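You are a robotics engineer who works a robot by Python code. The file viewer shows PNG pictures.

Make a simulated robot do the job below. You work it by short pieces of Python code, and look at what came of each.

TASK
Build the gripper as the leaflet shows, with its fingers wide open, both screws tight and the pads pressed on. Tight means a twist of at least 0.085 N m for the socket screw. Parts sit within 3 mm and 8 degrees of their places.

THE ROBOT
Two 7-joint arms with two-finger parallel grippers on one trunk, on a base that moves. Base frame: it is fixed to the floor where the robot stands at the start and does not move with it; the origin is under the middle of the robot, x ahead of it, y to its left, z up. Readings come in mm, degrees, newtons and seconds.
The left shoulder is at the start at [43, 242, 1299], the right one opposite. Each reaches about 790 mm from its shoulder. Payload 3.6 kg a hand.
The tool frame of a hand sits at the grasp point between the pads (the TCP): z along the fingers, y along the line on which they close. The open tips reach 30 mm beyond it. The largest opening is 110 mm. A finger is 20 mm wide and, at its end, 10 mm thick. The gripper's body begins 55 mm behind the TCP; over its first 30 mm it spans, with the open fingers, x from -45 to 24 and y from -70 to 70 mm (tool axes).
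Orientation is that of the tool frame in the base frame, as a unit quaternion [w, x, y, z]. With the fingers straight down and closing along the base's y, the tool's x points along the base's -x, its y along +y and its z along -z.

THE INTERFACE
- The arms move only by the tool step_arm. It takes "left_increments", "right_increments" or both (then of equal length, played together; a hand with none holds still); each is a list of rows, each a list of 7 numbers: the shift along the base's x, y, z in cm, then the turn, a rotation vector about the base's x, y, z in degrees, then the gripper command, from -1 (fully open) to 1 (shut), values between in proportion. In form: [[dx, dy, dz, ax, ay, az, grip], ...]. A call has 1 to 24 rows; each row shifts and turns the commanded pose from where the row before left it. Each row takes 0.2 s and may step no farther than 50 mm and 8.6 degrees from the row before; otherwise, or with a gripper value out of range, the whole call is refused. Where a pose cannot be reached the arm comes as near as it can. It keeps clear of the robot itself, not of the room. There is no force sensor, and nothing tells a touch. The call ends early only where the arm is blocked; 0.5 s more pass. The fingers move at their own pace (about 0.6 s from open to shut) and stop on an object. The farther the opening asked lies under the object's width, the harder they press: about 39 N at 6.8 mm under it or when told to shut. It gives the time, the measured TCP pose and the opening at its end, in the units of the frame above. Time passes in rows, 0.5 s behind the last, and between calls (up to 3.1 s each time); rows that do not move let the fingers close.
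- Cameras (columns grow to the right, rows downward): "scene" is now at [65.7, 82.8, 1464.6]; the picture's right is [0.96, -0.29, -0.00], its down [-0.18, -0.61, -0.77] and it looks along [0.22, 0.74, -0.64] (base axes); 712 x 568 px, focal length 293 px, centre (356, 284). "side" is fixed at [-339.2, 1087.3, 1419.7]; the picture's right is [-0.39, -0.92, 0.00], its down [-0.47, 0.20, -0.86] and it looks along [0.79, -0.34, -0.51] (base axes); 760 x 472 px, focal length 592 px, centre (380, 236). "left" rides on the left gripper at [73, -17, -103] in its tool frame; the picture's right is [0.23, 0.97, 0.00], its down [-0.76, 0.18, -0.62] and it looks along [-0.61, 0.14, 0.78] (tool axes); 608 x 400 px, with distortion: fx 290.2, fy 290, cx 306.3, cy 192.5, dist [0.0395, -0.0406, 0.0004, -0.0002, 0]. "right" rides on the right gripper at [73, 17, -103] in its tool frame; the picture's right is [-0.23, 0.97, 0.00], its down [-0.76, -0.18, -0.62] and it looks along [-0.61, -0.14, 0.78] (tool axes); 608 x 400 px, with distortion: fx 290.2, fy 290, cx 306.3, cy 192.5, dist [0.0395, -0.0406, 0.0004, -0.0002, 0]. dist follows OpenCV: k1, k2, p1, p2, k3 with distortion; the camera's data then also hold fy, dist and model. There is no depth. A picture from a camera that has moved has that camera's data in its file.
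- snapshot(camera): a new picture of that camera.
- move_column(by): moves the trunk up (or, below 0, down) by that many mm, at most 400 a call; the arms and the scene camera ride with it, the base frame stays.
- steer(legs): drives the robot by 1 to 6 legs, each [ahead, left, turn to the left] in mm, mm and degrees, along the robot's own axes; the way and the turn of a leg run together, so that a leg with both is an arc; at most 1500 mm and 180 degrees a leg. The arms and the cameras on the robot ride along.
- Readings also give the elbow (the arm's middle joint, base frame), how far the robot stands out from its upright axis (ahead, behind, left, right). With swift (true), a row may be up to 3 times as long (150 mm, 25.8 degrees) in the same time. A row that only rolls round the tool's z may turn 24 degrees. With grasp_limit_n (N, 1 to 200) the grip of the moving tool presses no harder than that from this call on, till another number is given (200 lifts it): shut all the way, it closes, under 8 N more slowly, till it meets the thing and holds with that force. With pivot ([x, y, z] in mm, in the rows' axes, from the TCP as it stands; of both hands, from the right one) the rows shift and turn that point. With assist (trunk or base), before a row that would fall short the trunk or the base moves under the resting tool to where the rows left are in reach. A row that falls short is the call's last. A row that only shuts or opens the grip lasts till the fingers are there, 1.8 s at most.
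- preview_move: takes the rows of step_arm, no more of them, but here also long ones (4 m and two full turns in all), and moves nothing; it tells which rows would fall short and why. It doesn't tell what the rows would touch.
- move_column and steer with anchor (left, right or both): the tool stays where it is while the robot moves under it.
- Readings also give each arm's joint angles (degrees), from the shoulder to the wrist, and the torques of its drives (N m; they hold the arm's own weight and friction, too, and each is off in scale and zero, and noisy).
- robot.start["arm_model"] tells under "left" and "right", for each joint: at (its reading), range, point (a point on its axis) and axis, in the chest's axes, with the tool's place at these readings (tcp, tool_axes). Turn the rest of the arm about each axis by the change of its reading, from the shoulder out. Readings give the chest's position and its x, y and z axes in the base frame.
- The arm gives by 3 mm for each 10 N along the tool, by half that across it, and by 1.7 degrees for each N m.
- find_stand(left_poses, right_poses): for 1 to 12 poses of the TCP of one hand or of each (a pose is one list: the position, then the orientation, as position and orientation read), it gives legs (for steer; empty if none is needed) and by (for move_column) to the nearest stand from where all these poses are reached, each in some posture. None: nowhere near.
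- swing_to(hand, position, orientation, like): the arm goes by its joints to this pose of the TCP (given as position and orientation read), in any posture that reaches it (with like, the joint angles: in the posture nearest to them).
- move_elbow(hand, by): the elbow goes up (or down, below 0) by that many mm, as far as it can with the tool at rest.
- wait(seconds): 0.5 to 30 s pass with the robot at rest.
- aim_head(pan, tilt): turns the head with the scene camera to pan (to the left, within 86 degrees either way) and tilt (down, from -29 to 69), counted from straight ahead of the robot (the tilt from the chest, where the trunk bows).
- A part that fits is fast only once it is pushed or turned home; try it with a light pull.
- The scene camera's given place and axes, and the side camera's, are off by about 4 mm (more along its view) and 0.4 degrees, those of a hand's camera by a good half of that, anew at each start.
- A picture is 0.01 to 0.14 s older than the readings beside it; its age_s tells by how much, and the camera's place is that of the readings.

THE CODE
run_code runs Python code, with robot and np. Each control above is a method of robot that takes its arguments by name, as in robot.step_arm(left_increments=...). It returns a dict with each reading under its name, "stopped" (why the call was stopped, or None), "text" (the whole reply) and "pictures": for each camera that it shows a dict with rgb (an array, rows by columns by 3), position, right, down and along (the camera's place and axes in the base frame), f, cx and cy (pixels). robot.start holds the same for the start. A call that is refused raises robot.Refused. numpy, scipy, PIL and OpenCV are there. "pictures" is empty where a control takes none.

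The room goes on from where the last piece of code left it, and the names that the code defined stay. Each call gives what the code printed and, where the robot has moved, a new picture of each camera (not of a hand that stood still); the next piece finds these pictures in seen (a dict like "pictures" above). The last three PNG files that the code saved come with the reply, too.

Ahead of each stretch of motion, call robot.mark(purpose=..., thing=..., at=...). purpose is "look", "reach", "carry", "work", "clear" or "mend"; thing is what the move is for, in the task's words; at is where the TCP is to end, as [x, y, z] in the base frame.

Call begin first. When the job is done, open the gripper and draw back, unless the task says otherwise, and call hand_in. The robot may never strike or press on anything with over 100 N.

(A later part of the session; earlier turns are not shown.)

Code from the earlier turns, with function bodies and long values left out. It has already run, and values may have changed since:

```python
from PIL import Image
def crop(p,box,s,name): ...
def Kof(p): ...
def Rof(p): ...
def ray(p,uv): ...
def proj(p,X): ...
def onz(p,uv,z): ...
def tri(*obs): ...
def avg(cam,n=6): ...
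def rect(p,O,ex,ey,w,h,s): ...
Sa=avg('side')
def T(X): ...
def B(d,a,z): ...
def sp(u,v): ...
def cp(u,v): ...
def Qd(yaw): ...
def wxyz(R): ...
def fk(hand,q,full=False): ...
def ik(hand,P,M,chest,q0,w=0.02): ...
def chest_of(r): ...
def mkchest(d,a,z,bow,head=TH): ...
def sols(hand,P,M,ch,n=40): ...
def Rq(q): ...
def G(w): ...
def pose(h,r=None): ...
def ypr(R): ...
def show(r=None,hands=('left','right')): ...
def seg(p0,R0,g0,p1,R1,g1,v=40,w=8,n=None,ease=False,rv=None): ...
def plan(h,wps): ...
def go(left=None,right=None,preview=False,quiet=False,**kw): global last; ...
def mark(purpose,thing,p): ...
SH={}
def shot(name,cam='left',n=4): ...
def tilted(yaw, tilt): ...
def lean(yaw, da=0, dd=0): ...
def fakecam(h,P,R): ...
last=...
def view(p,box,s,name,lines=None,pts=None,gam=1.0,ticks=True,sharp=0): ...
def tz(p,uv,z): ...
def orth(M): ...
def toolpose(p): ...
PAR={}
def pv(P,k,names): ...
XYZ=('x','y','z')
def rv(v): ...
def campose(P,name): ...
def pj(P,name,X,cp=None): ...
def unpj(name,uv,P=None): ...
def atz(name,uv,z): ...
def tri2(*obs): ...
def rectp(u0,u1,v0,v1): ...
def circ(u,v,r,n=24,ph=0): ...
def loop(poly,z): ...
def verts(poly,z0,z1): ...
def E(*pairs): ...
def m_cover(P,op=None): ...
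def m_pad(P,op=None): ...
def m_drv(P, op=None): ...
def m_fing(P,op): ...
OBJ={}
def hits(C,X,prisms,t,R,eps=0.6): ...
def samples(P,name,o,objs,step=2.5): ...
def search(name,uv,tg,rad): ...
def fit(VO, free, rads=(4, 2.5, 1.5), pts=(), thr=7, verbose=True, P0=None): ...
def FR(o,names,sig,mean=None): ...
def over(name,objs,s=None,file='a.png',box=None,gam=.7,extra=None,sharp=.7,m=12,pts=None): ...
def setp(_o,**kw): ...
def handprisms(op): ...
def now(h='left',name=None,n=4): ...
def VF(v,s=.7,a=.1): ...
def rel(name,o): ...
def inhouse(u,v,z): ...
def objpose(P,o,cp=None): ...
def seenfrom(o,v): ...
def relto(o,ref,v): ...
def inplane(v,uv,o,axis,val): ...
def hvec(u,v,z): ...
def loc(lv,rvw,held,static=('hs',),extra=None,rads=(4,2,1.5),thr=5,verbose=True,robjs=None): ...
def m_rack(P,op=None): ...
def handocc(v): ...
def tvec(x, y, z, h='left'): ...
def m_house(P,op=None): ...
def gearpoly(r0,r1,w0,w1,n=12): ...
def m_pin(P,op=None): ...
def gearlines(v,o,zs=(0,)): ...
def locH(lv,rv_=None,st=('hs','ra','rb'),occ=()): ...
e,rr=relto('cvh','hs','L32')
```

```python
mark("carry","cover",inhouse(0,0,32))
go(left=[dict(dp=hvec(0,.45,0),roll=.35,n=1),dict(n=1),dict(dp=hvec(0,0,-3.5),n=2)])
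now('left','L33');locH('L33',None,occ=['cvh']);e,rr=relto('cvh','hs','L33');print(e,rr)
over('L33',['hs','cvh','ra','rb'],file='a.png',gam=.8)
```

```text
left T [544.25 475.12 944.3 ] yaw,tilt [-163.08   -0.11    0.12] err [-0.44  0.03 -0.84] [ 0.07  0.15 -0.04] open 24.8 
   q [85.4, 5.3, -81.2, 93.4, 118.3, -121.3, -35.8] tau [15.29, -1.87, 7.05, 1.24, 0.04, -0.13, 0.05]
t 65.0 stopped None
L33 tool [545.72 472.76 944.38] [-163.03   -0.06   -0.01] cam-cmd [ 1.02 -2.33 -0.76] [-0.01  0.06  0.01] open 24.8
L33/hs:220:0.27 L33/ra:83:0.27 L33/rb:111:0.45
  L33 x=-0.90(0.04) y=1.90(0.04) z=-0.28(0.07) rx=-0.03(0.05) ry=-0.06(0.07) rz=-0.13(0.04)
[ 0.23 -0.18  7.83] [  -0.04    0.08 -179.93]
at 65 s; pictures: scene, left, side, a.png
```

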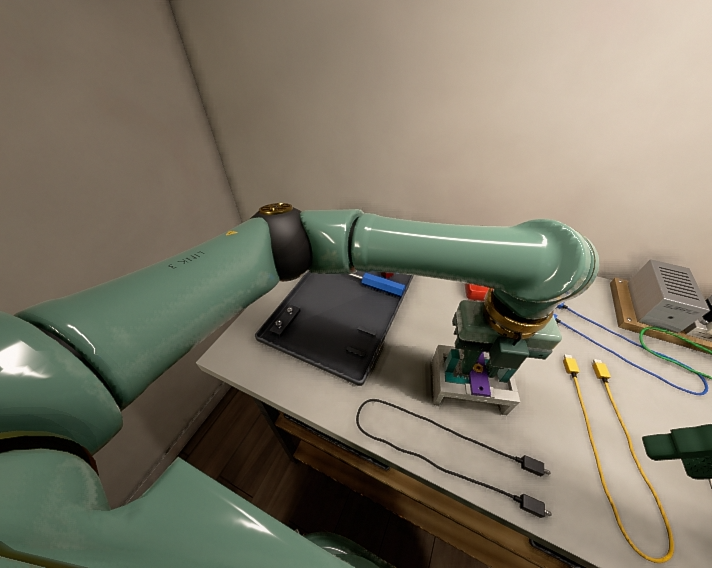

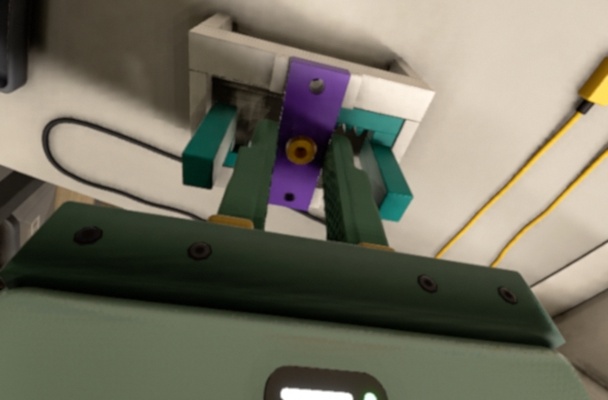

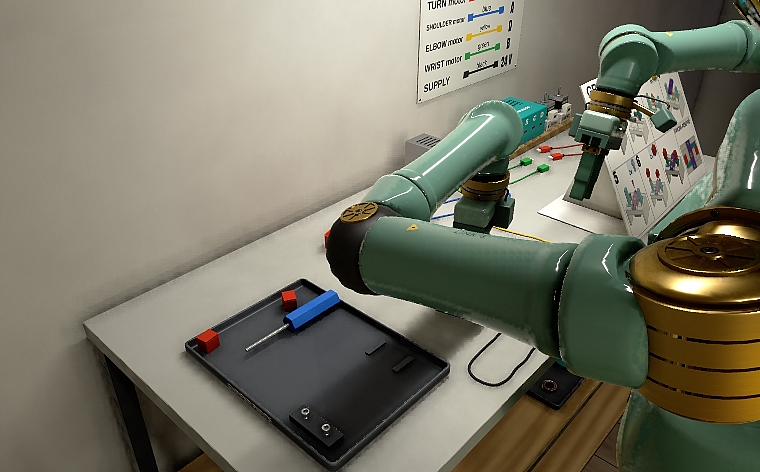

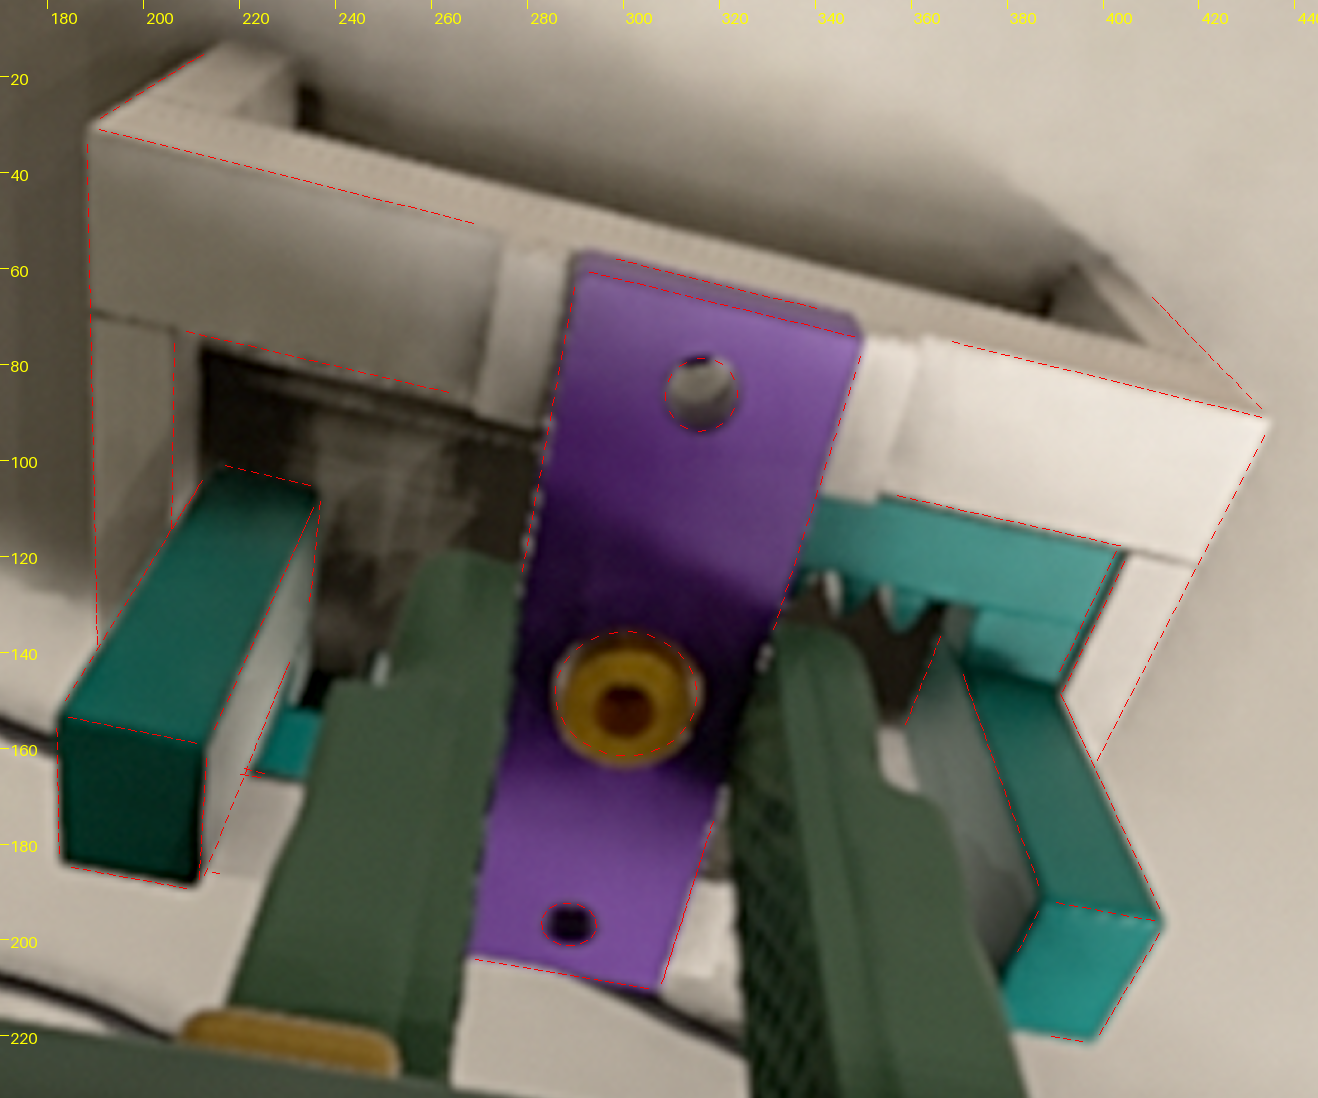

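```python
go(left=[dict(dp=hvec(-.3,.1,-.3),n=1),dict(dp=hvec(0,0,-1.5),n=1)])
now('left','L34');locH('L34',None,occ=['cvh']);e,rr=relto('cvh','hs','L34');print(e,rr)
mark("clear","cover",inhouse(0,0,95))
go(left=[dict(dp=(0,0,.5),g=G(33),n=2),dict(dp=(0,0,30),n=1),dict(dp=hvec(0,0,30),g=G(36),n=1)])
now('left','L35');now('right','R35')
setp('cover',th=7.5)
OBJ['cg']=(m_cover,'hs');setp('cg',x=0,y=0,z=7.3,rz=0)
vo={'L35':['hs','ra','rb','cg','~pg'],'R35':['hs','ra','rb','cg','~pg',handocc('L35')]}
fit(vo,{**VF('L35',1.2,.1),**VF('R35',1.2,.1),**FR('cg','x y z rx ry rz',1.5)},thr=4)
over('L35',vo['L35'],file='a.png',gam=.8)
over('R35',vo['R35'],file='b.png',gam=.8)
```

```text
left T [543.37 473.65 943.4 ] yaw,tilt [-163.08   -0.11    0.12] err [-1.01 -1.44  0.06] [ 0.07  0.15 -0.04] open 24.8 
   q [85.4, 5.2, -81.3, 93.4, 118.4, -121.3, -35.7] tau [13.69, -2.33, 5.91, 0.67, 0.15, 0.13, 0.0]
t 65.6 stopped None
L34 tool [544.25 473.92 943.7 ] [-163.1    -0.09    0.  ] cam-cmd [-0.13 -1.17  0.36] [ 0.    0.09 -0.06] open 24.8
L34/hs:228:0.23 L34/ra:85:0.26 L34/rb:108:0.48
  L34 x=-0.41(0.04) y=0.67(0.04) z=0.38(0.06) rx=-0.02(0.05) ry=-0.08(0.07) rz=-0.01(0.04)
[-0.72  0.05  7.81] [  -0.03    0.12 -179.88]
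left T [ 542.89  477.93 1004.5 ] yaw,tilt [-163.08   -0.11    0.12] err [-1.49  2.83  0.66] [ 0.07  0.15 -0.04] open 35.8 
   q [93.4, 5.5, -79.7, 94.2, 128.7, -124.6, -32.2] tau [16.0, -1.18, 7.32, 0.11, 0.0, -0.11, 0.02]
t 66.9 stopped None
L35 tool [ 544.16  475.01 1003.  ] [-163.08   -0.14   -0.05] cam-cmd [-0.22 -0.09 -0.85] [-0.05  0.14 -0.04] open 35.8
R35 tool [ 474.93  290.02 1024.8 ] [ 7.55  0.04 19.45] cam-cmd [-0.07  0.02 -0.2 ] [-0.16 -0.05  0.02] open 36.3
L35/hs:191:0.24 L35/ra:65:0.35 L35/rb:65:0.67 L35/cg:143:0.47 R35/hs:154:0.13 R35/ra:53:0.29 R35/rb:57:0.33 R35/cg:92:0.27
  L35 x=-0.50(0.13) y=1.46(0.13) z=0.23(0.13) rx=0.08(0.08) ry=-0.03(0.08) rz=-0.11(0.05)
  R35 x=-0.03(0.33) y=0.95(0.22) z=-1.41(0.40) rx=-0.02(0.07) ry=-0.01(0.08) rz=-0.02(0.07)
  cg x=-0.33(0.09) y=0.06(0.06) z=7.80(0.11) rx=-0.53(0.52) ry=0.15(0.20) rz=0.17(0.14)
at 67 s; pictures: scene, left, side, a.png, b.png
```

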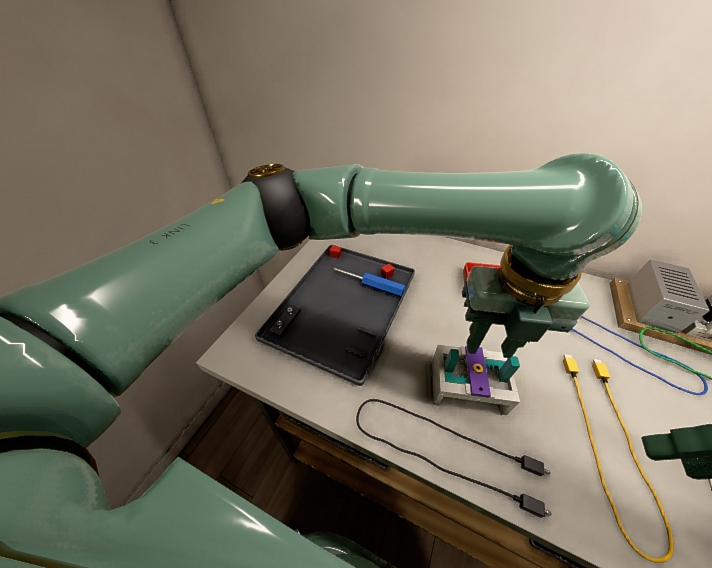

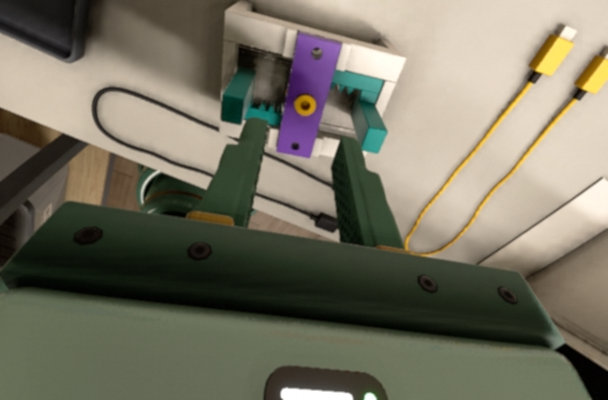

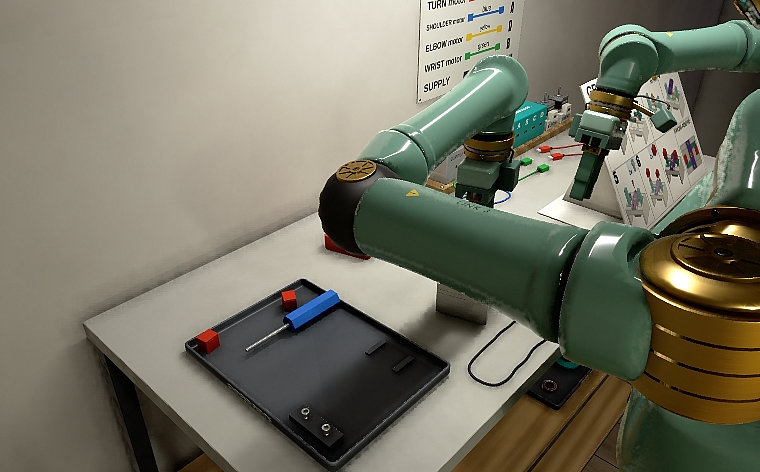

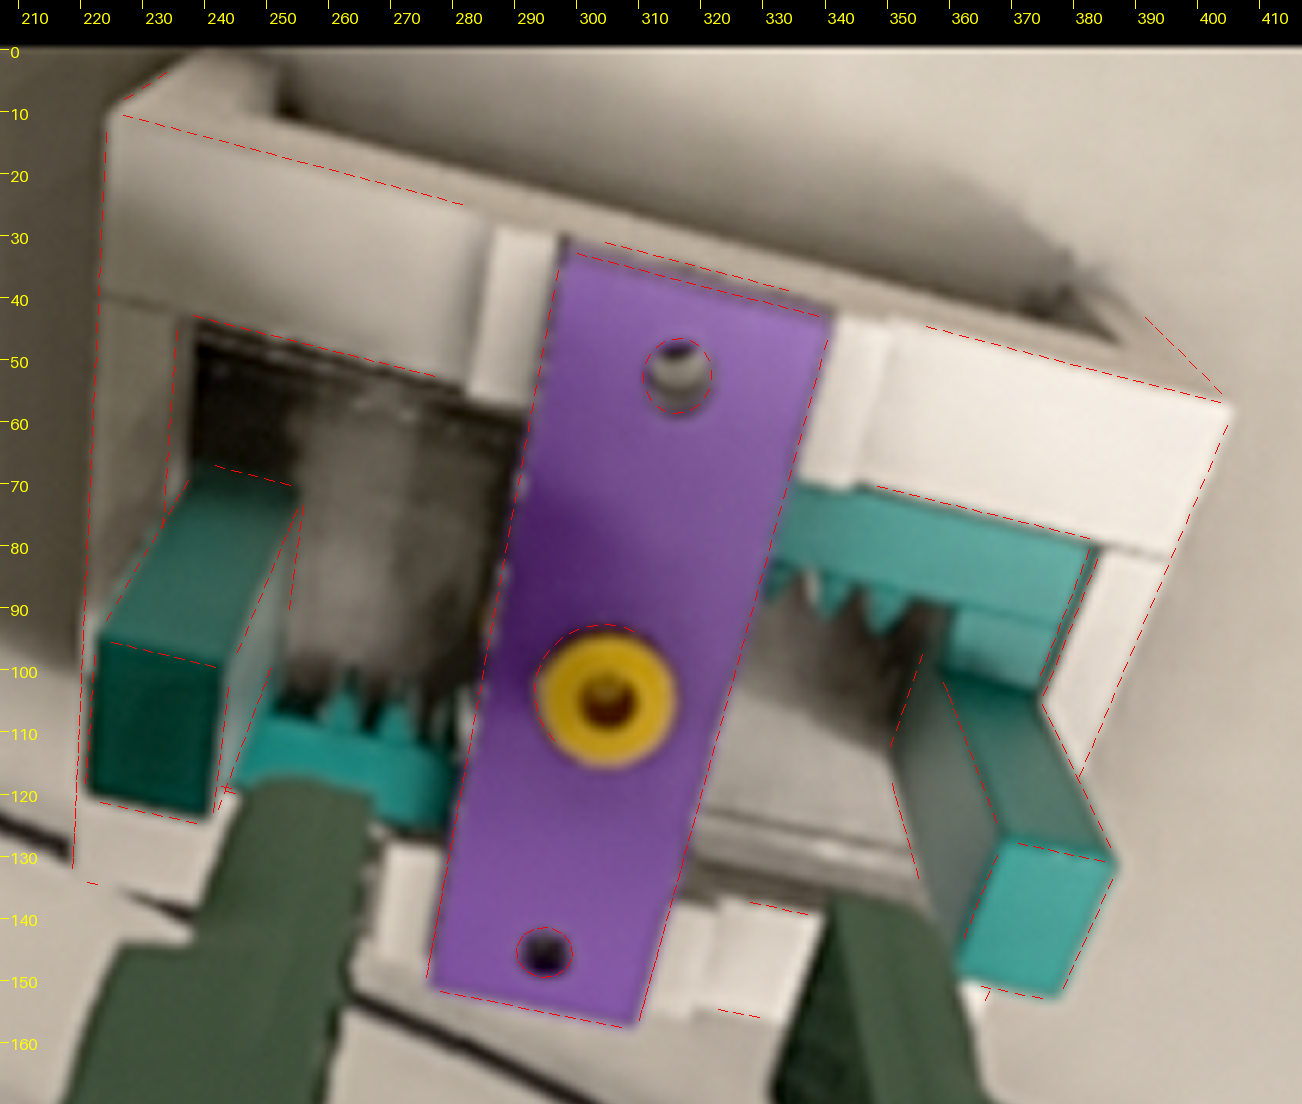

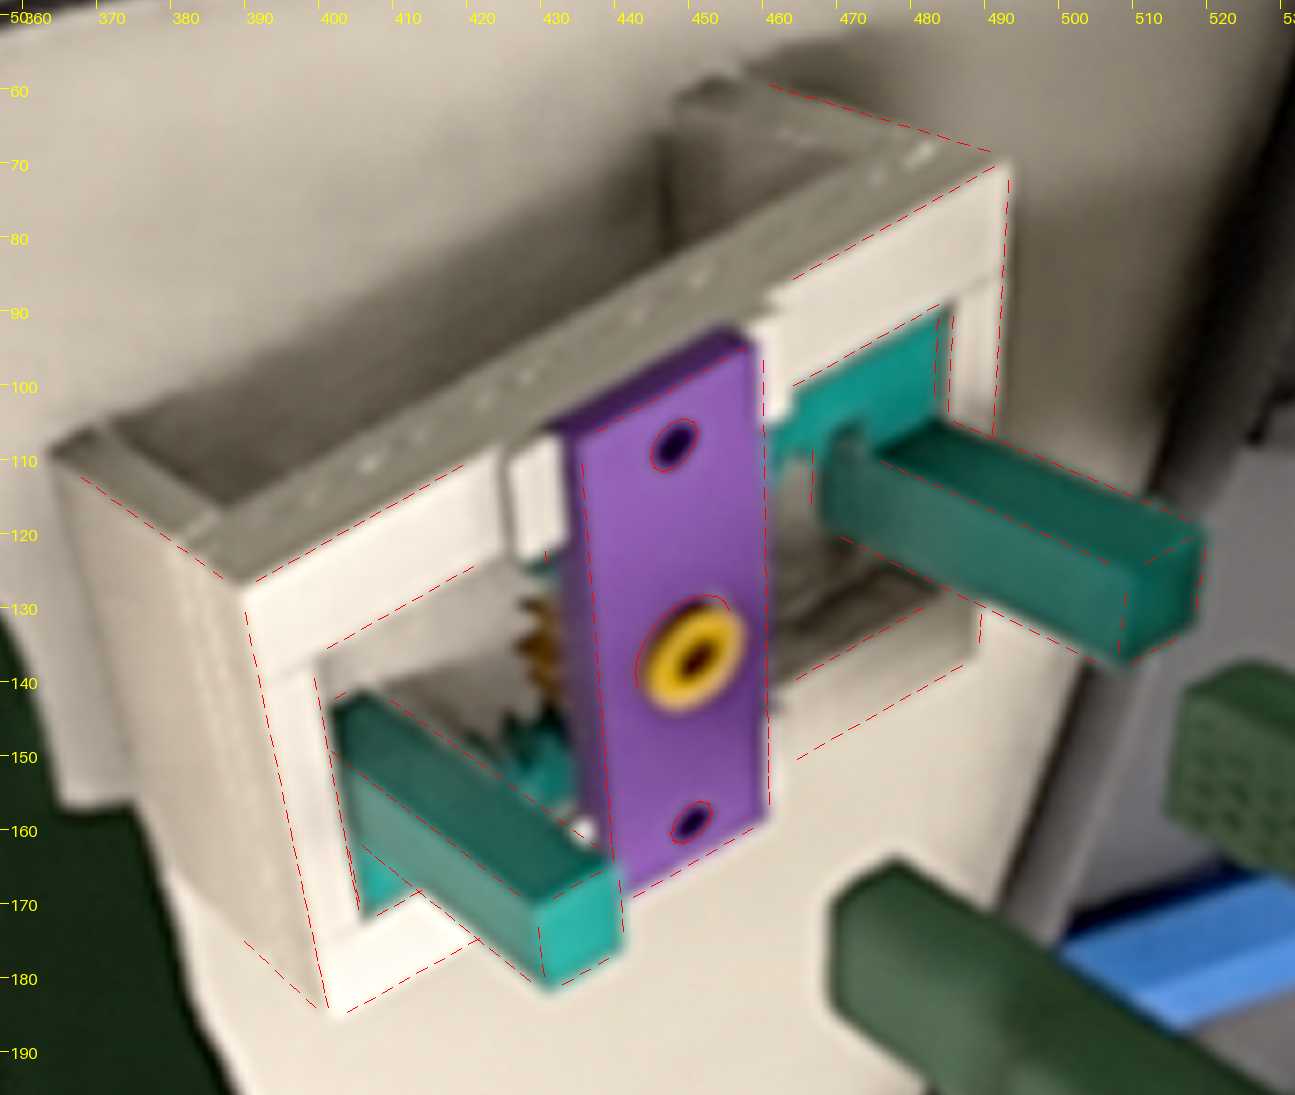

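```python
setp('cover',th=8)
view(SH['L13'],(420,0,560,115),10,'a.png',gam=.6,sharp=1)
view(Sa,(285,395,350,455),18,'b.png',gam=.7)
view(SH['L26'],(165,115,280,225),10,'c.png',gam=.5,sharp=1)
print(tri2(('L3',(492,78.2)),('L13',(467.5,77)),('L4',(585,117))))
print(tri2(('L3',(523.8,31.7)),('L13',(522.5,17)),('L26',(242.5,201.3))))
```

```text
(array([543.62, 821.08, 880.62]), [[0.3, 0.5], [-0.1, -0.6], [-0.2, -0.1]])
(array([507.69, 820.04, 881.35]), [[0.3, 0.2], [-0.4, -0.7], [-0.3, 0.1]])
at 67 s; pictures: a.png, b.png, c.png
```

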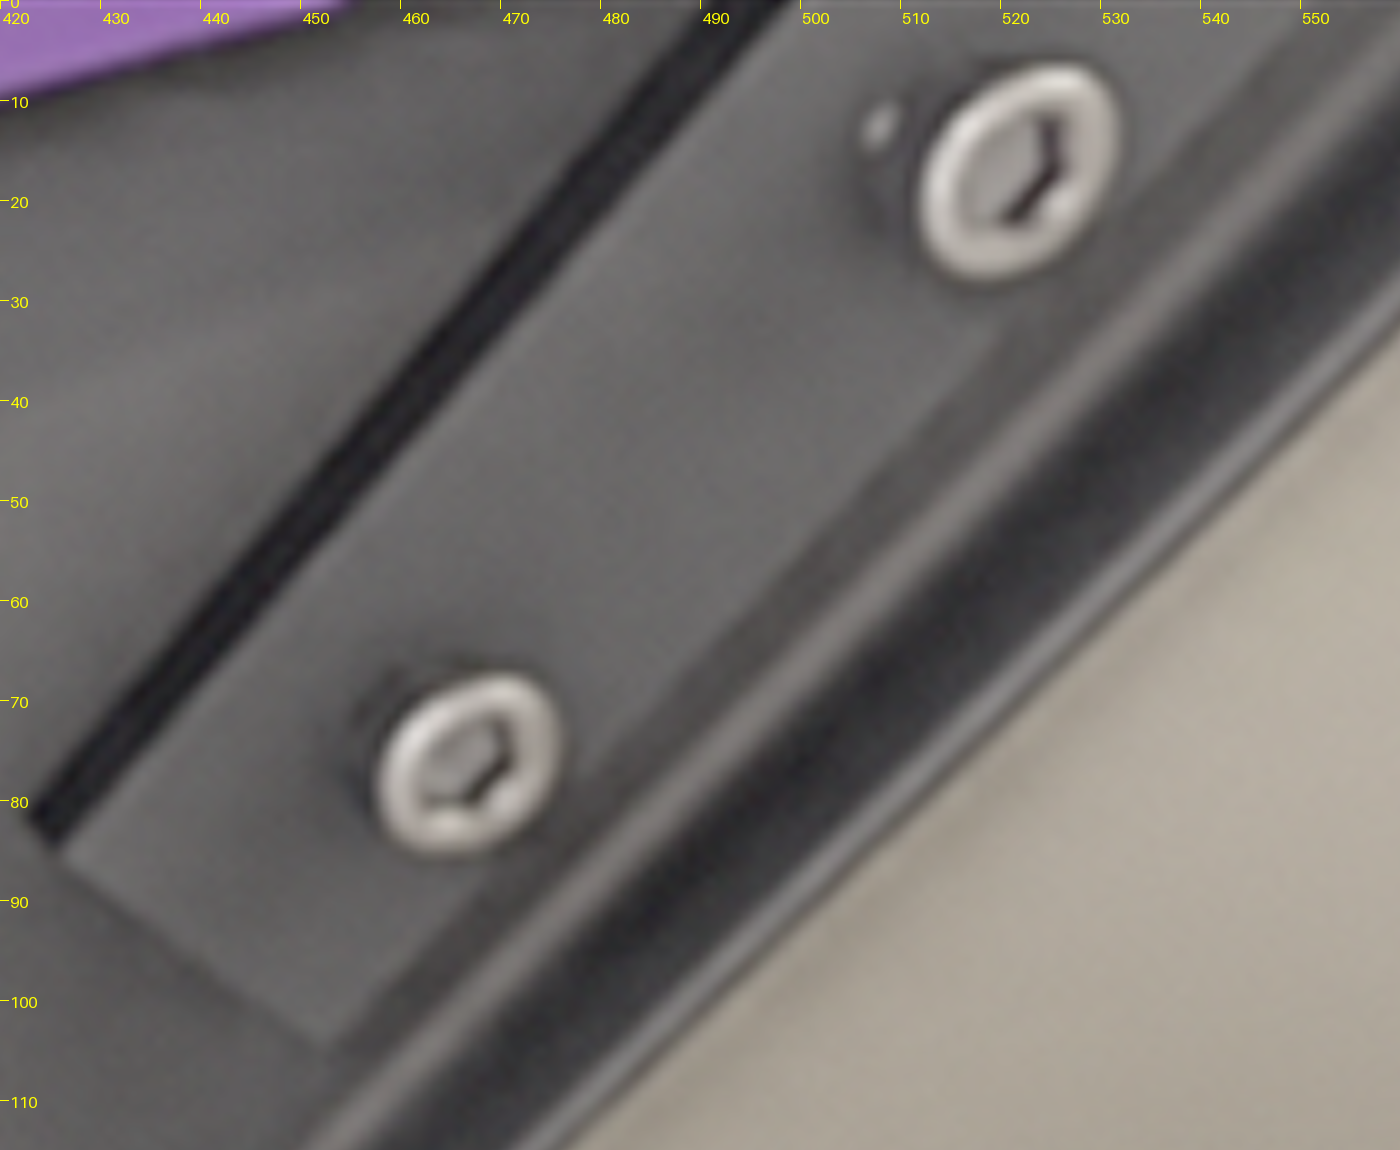

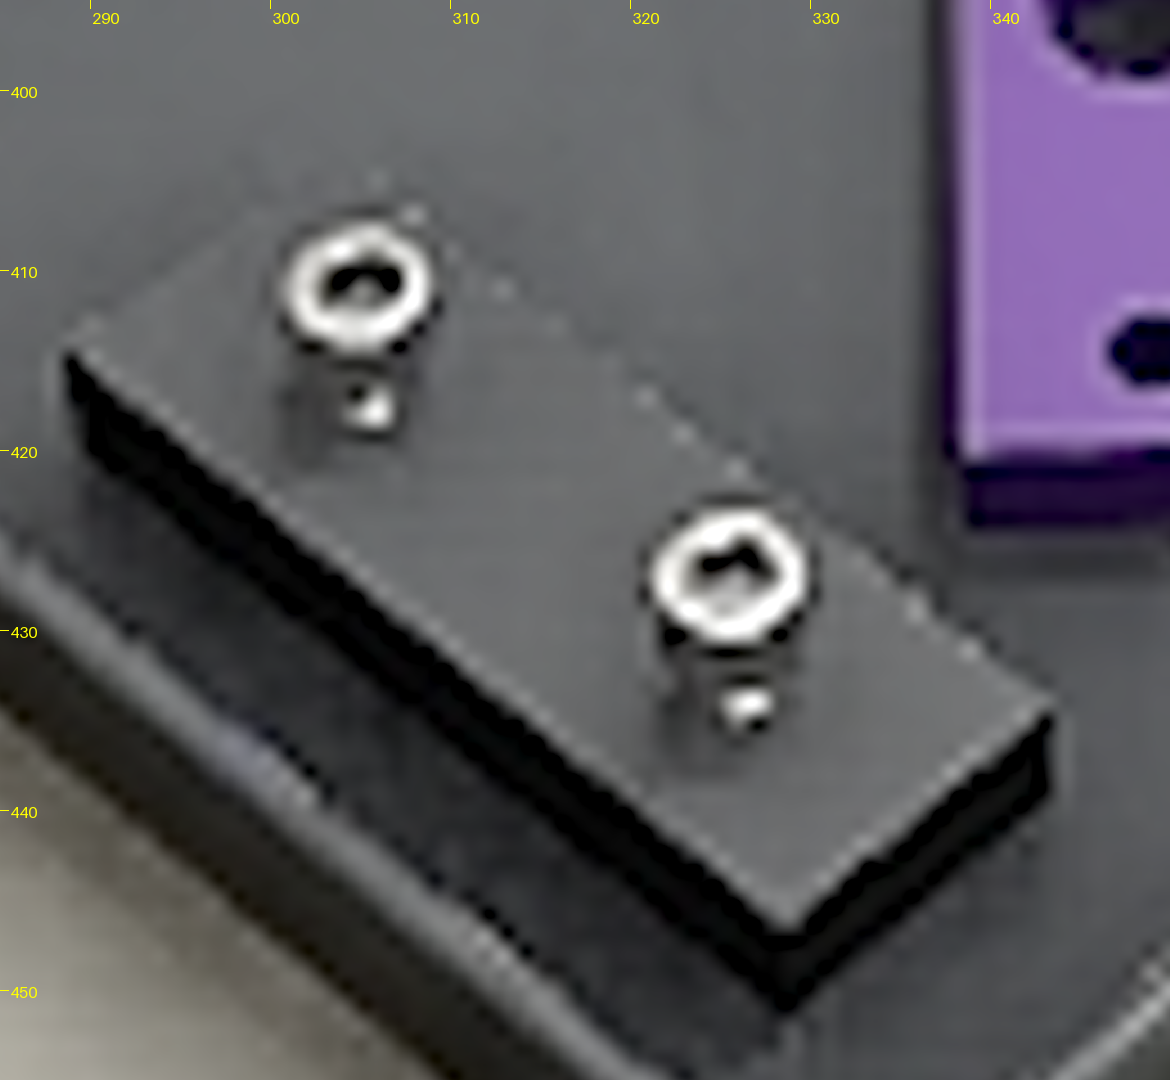

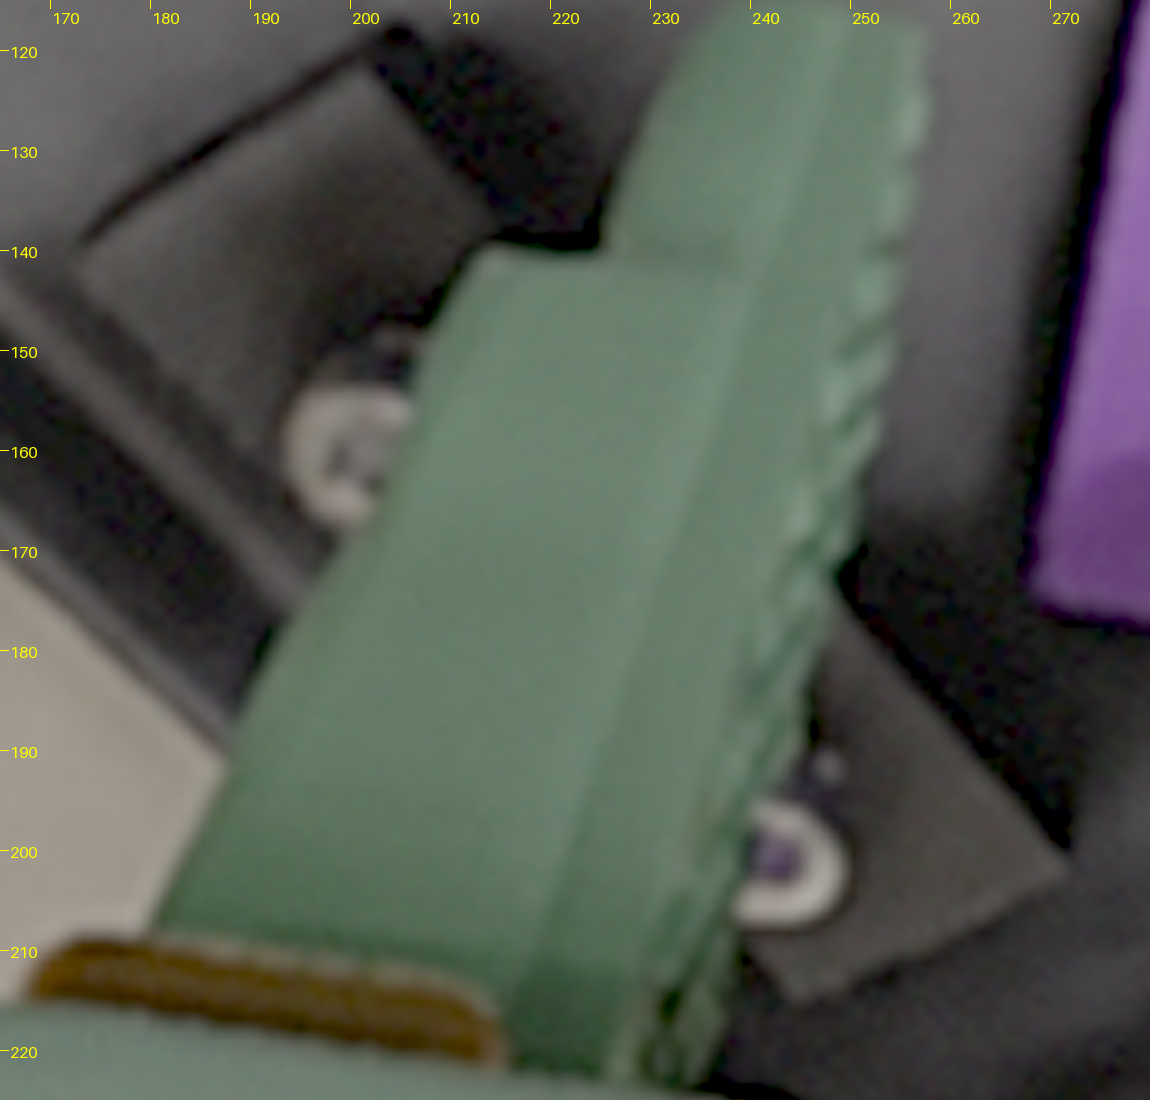

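```python
def m_scr(P,op=None):
    r,h,rs,L,af=pv(P,'screw',('r','h','rs','L','af'))
    return np.concatenate([loop(circ(0,0,r,20),0)]),[(circ(0,0,r,20),-h,0),(circ(0,0,rs,12),-h-L,-h)]
setp('screw',r=5,h=6,rs=2.9,L=12,af=5)
OBJ['s1']=(m_scr,None);OBJ['s2']=(m_scr,None);setp('s1',x=543.6,y=821.1,z=881);setp('s2',x=507.7,y=820.1,z=881)
fit({'L3':['s1','s2'],'L13':['s1','s2'],'L4':['s1'],'L26':['s1','s2']},{**FR('s1',XYZ,1),**FR('s2',XYZ,1),'screw.r':.3},rads=(2,1.5),thr=5)
s1=pv(PAR,'s1',XYZ)
mark("reach","first screw",s1+[0,0,25])
wp=[dict(p=(544,600,1002),roll=24,n=3,g=G(24)),dict(p=(543.6,790,965),roll=41,n=5),dict(p=s1+[0,0,62],yaw=-90,n=1),dict(p=s1+[0,0,44],n=2)]
go(left=wp,preview=True)
go(left=wp)
now('left','L36')
fit({'L36':['s1','s2']},VF('L36',1.2,.1),rads=(4,2,1.5),thr=5);print(rel('L36','s1'))
over('L36',['s1','s2','fl'],file='a.png',gam=.6)
```

```text
L3/s1:20:0.30 L3/s2:20:0.43 L13/s1:20:0.25 L13/s2:20:0.14 L4/s1:20:0.12 L26/s1:4:0.34 L26/s2:9:0.44
  s1 x=543.75(0.07) y=821.00(0.25) z=880.41(0.29)
  s2 x=507.81(0.12) y=820.61(0.28) z=880.73(0.44)
  screw r=4.82(0.04)
11 rows; every row is in reach
left T [542.26 822.3  923.  ] yaw,tilt [-89.96  -0.1   -0.06] err [-1.49  1.31 -1.41] [-0.1   0.06  0.04] open 24.0 
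   q [83.5, 65.2, -82.0, 116.9, 114.9, -105.8, -5.7] tau [10.85, 1.98, 7.02, 0.58, -0.07, 0.05, 0.12]
t 69.5 stopped None
L36 tool [543.56 822.43 923.1 ] [-90.13  -0.12  -0.11] cam-cmd [-0.19  1.43 -1.32] [-0.11  0.12 -0.13] open 24.0
L36/s1:20:0.48 L36/s2:20:0.39
  L36 x=-0.55(0.12) y=0.30(0.32) z=0.19(0.56) rx=0.00(0.10) ry=0.03(0.10) rz=0.06(0.10)
(array([  1.66,   0.86, -42.87]), array([ 0.21, -0.04, 90.07]))
at 70 s; pictures: scene, left, side, a.png
```

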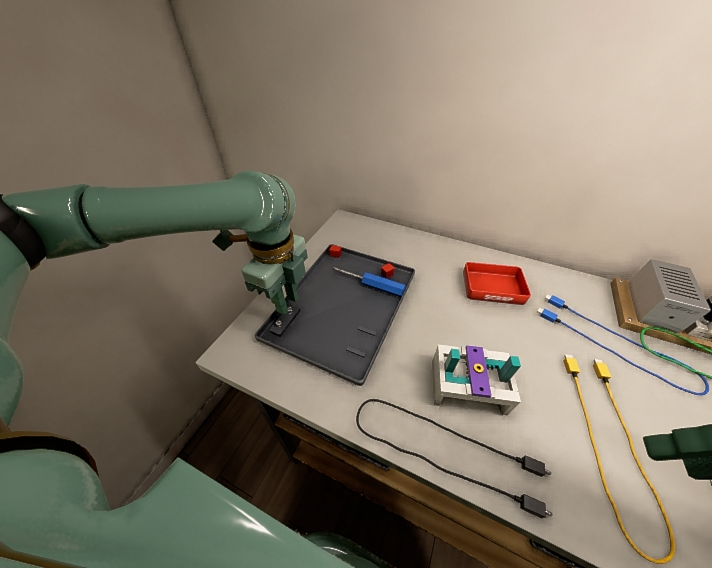

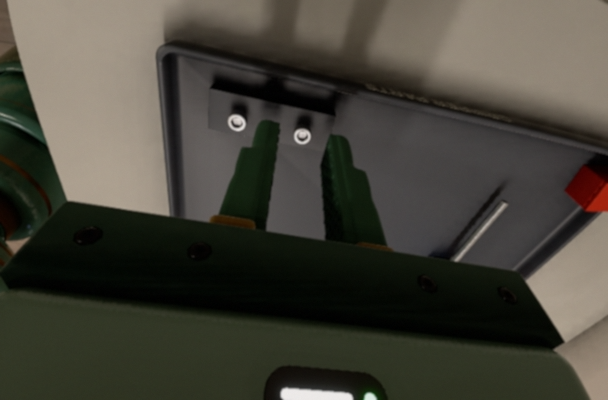

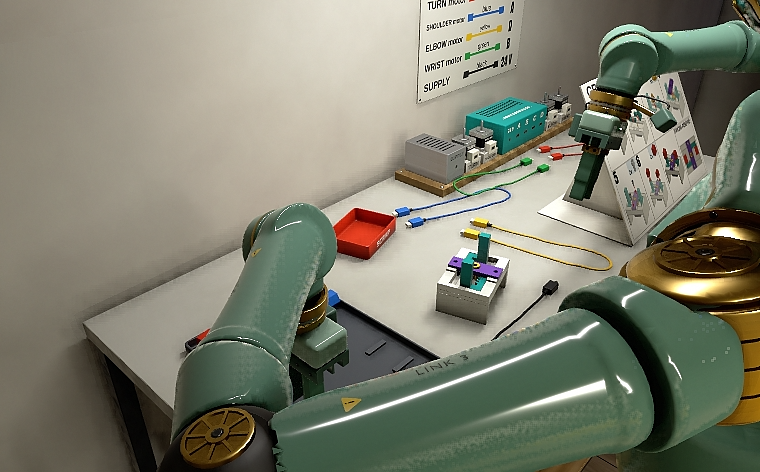

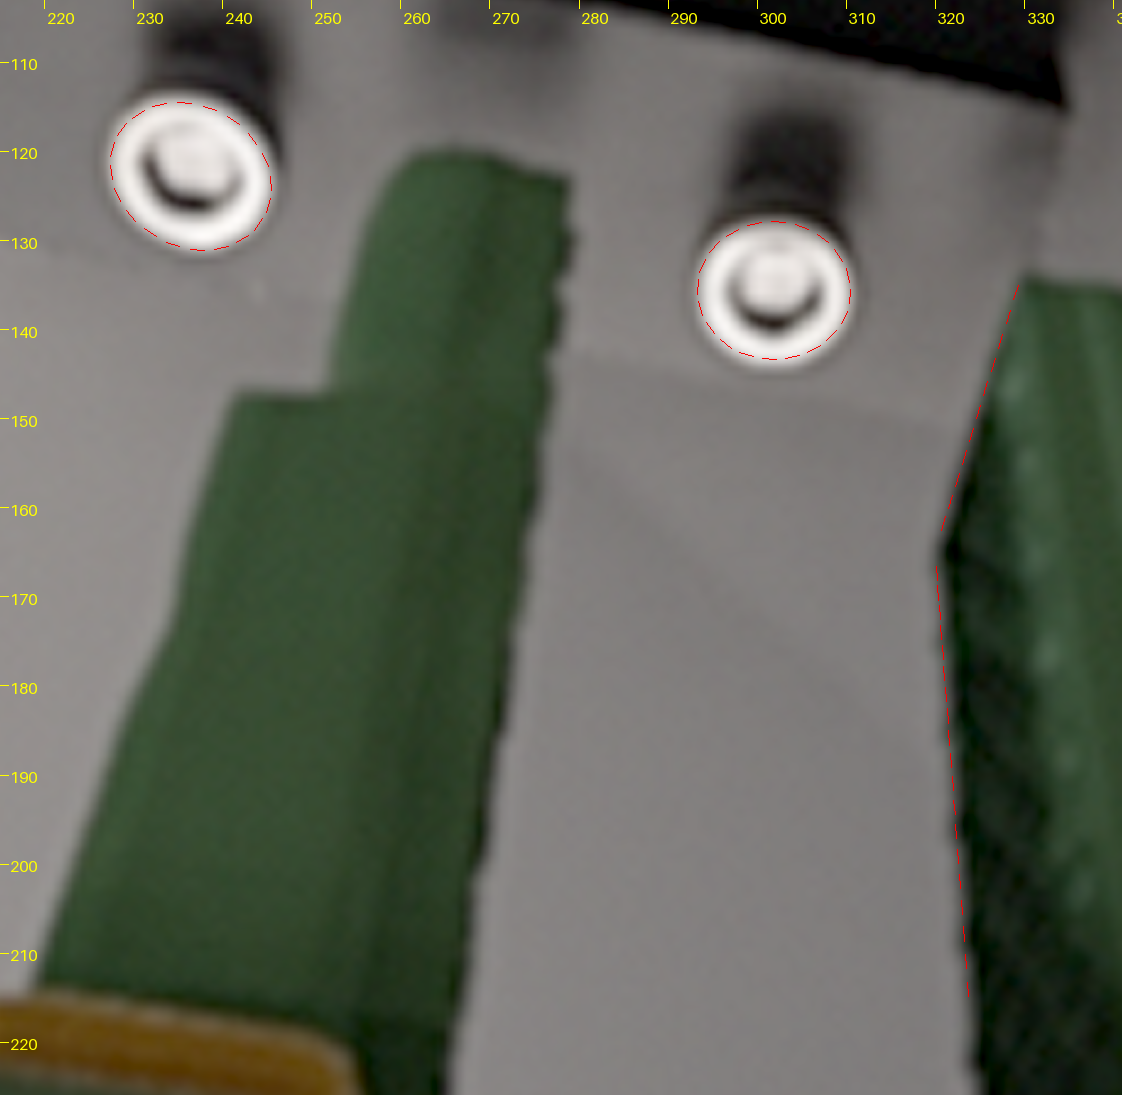

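```python
setp('screw',r=5)
go(left=[dict(dp=(.55,-1.1,-12),g=G(20),n=1),dict(dp=(0,0,-6),n=1),dict(n=1)])
now('left','L37')
fit({'L37':['s1','s2']},VF('L37',1.2,.1),rads=(4,2,1.5),thr=5);print(rel('L37','s1'))
over('L37',['s1','s2','fl'],file='a.png',gam=.6)
```

```text
left T [543.56 821.06 906.6 ] yaw,tilt [-89.96  -0.19  -0.12] err [-0.74  1.16  0.19] [-0.19  0.12  0.04] open 19.8 
   q [79.4, 63.9, -82.0, 115.1, 110.4, -102.6, -7.5] tau [11.74, 3.44, 7.07, 0.83, -0.03, -0.06, 0.04]
t 70.2 stopped None
L37 tool [544.2  819.45 904.29] [-90.07  -0.25  -0.05] cam-cmd [-0.09 -0.45 -2.13] [-0.05  0.25 -0.07] open 19.8
L37/s1:20:0.88 L37/s2:20:1.19
  L37 x=-0.00(0.14) y=1.40(0.37) z=0.76(0.62) rx=-0.00(0.10) ry=0.01(0.10) rz=0.01(0.10)
(array([ -0.17,  -0.35, -24.64]), array([ 0.24, -0.16, 90.07]))
at 70 s; pictures: scene, left, side, a.png
```

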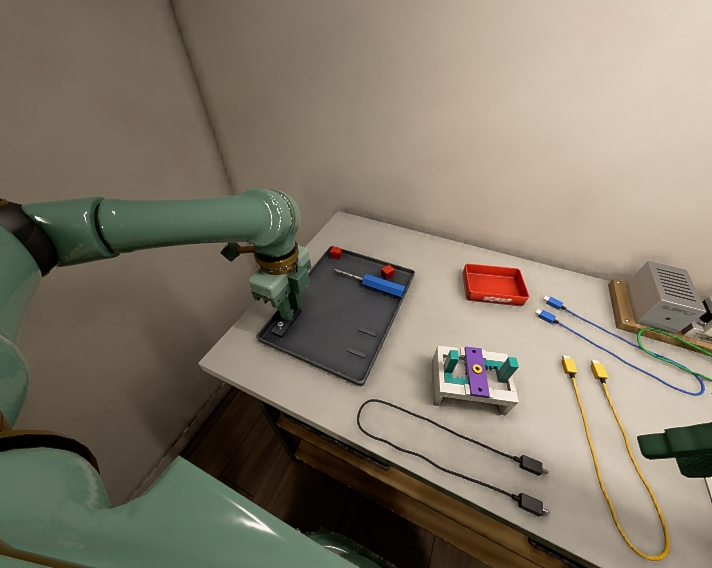

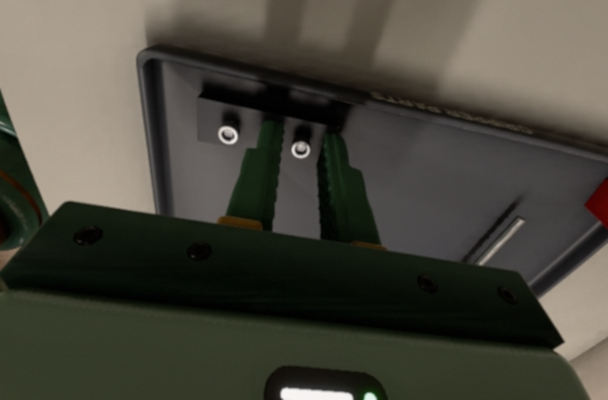

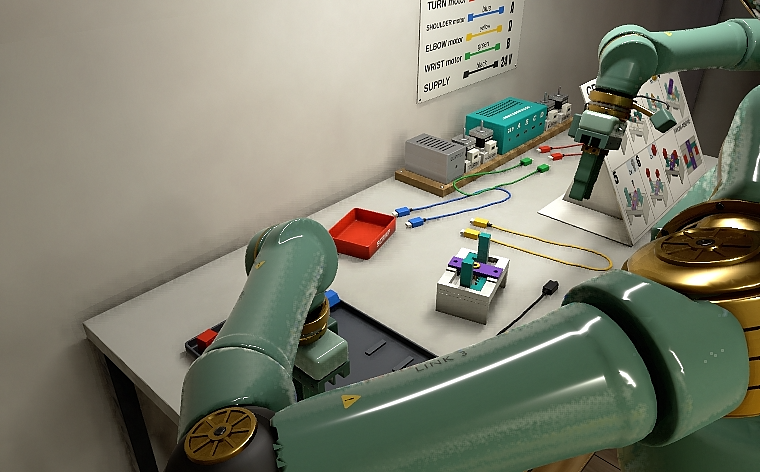

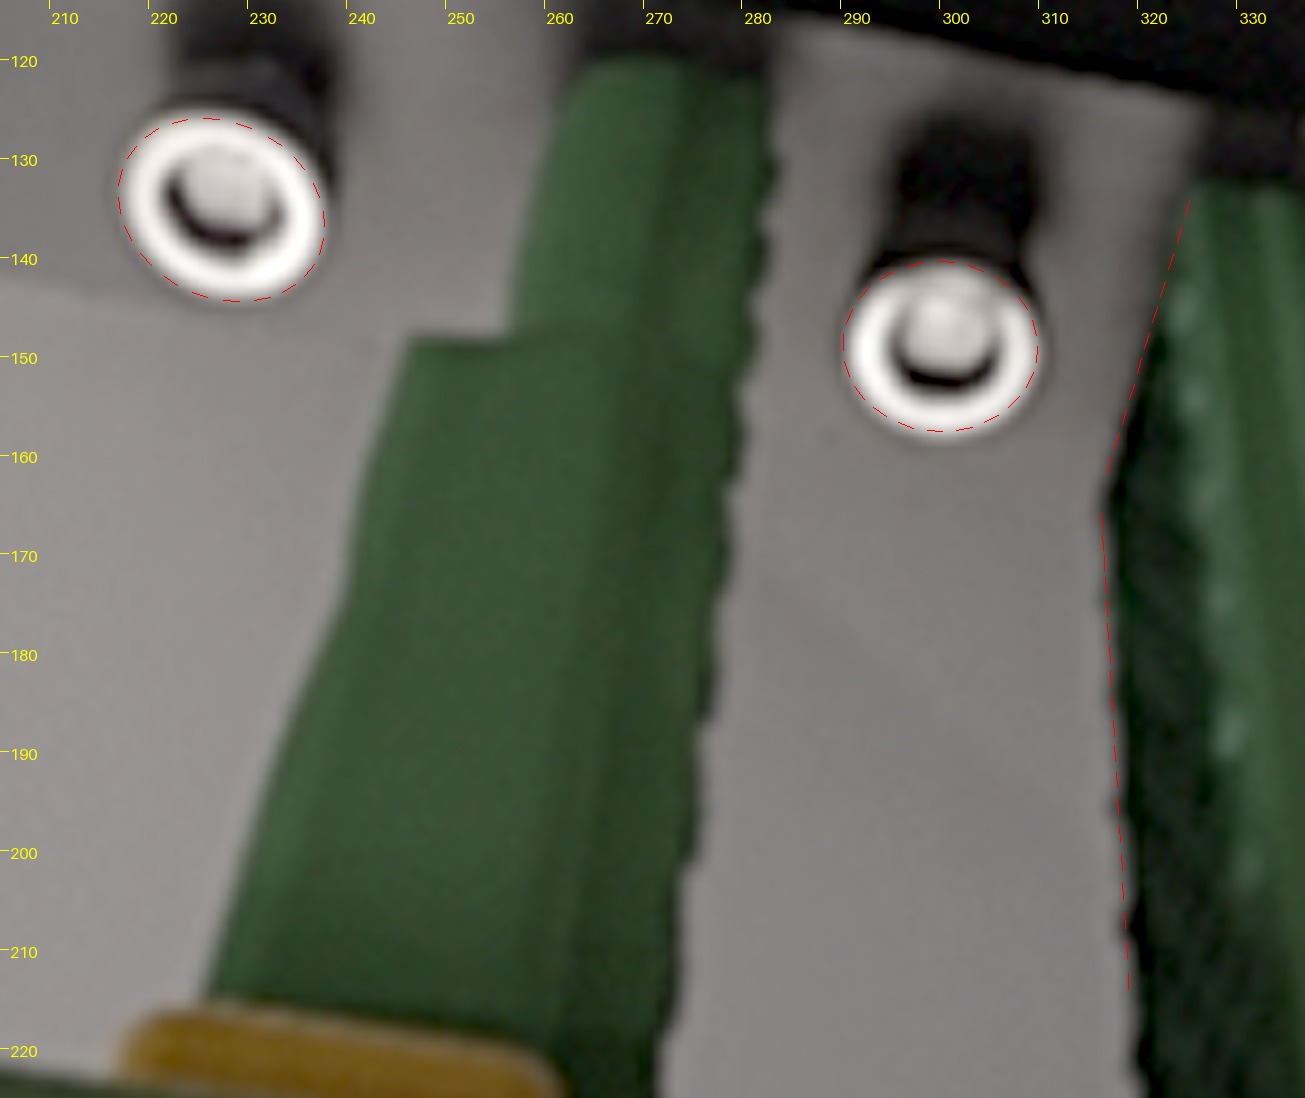

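```python
go(left=[dict(g=1,n=1)],grasp_limit_n=18)
now('left','L38')
OBJ['sh']=(m_scr,'left');setp('sh',x=-.2,y=0,z=-24.6)
if 7<last['left_opening']<11:
    tgt=inhouse(32,0,57);mark("carry","first screw",inhouse(32,0,43))
    wp=[dict(dp=(0,0,14),n=2),dict(dp=(0,-10,35),roll=8,n=1),dict(p=(555,700,1000),roll=42,n=5),dict(p=tgt+[0,15,48],roll=67,n=8),dict(p=tgt+[0,0,30],roll=8,n=1),dict(p=tgt+[0,0,7],n=1),dict(p=tgt,n=2)]
    go(left=wp,preview=True)
    go(left=wp)
    now('left','L39');now('right','R39')
    ST=('hs','ra','rb','cg')
    locH('L39','R39',st=ST,occ=['sh']);print(relto('sh','hs','L39'))
def scrlines(v,o,L=None):
    cp=campose(PAR,v);t,R=objpose(PAR,o,cp);out=[];r,h,rs,L_,af=pv(PAR,'screw',('r','h','rs','L','af'));L=L or L_
    for r_,z,c in((r,0,'red'),(r,-h,'red'),(rs,-h-L,'cyan')):
        g=circ(0,0,r_,36);g=np.r_[g,g[:1]];out.append((pj(PAR,v,np.c_[g,np.full(len(g),z)]@R.T+t,cp),c))
    return out
def ring(v,o,u,w,z,r,c='lime'):
    cp=campose(PAR,v);t,R=objpose(PAR,o,cp);g=circ(u,w,r,36);g=np.r_[g,g[:1]];return [(pj(PAR,v,np.c_[g,np.full(len(g),z)]@R.T+t,cp),c)]
def around(v,o,X,half,s,file,lines=None,**kw):
    cp=campose(PAR,v);t,R=objpose(PAR,o,cp);c=pj(PAR,v,t+R@np.array(X,float),cp)[0]
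    return view(SH[v],(c[0]-half,c[1]-half,c[0]+half,c[1]+half),s,file,lines=lines,**kw)
def tile(ims,file):
    W=sum(i.width for i in ims);Hh=max(i.height for i in ims);I=Image.new('RGB',(W,Hh));x=0
    for i in ims: I.paste(i,(x,0));x+=i.width
    I.save(file)
tile([around('L39','sh',(0,0,-12),30,12,None,l,gam=.6,sharp=.7) for l in (None,scrlines('L39','sh')+ring('L39','cg',32,0,0,3.3))],'a.png')
o=seenfrom('sh','L39')
tile([around('R39',o,(0,0,-12),20,18,None,l,gam=.6,sharp=.7) for l in (None,scrlines('R39',o)+ring('R39','cg',32,0,0,3.3))],'b.png')
```

```text
left T [543.7  820.88 906.7 ] yaw,tilt [-89.96  -0.19  -0.12] err [-0.6   0.99  0.29] [-0.19  0.12  0.04] open 9.2 
   q [79.4, 63.8, -82.0, 114.9, 110.4, -102.6, -7.6] tau [10.96, 1.92, 6.9, 0.7, -0.06, -0.05, 0.03]
t 71.2 stopped None
L38 tool [544.31 819.19 904.48] [-90.08  -0.24  -0.04] cam-cmd [ 0.02 -0.7  -1.93] [-0.04  0.24 -0.08] open 9.2
20 rows; every row is in reach
left T [574.85 484.56 968.4 ] yaw,tilt [35.19  0.23  0.02] err [-0.52  0.37 -0.13] [ 0.11 -0.2   0.19] open 9.1 
   q [110.2, 4.3, -107.4, 87.9, 128.2, -88.3, 140.8] tau [15.98, 1.3, 6.6, -1.77, -0.07, 0.08, 0.03]
t 75.8 stopped None
L39 tool [573.92 483.28 967.04] [35.3   0.22  0.05] cam-cmd [-1.45 -0.91 -1.49] [ 0.05 -0.22  0.3 ] open 9.1
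R39 tool [ 474.92  289.93 1024.93] [ 7.55  0.06 19.45] cam-cmd [-0.08 -0.07 -0.07] [-0.16 -0.07  0.02] open 36.3
L39/hs:194:0.18 L39/ra:88:0.78 L39/rb:100:1.07 L39/cg:154:0.35 R39/hs:152:0.16 R39/ra:54:0.32 R39/rb:58:0.45 R39/cg:98:0.30
  L39 x=1.06(0.06) y=1.17(0.05) z=1.12(0.09) rx=-0.09(0.05) ry=-0.10(0.06) rz=-0.26(0.03)
  R39 x=-0.04(0.34) y=1.01(0.22) z=-1.29(0.40) rx=-0.03(0.07) ry=-0.00(0.08) rz=-0.02(0.07)
(array([31.64,  0.24, 32.03]), array([-0.18, -0.27, 18.17]))
at 76 s; pictures: scene, left, side, a.png, b.png
```

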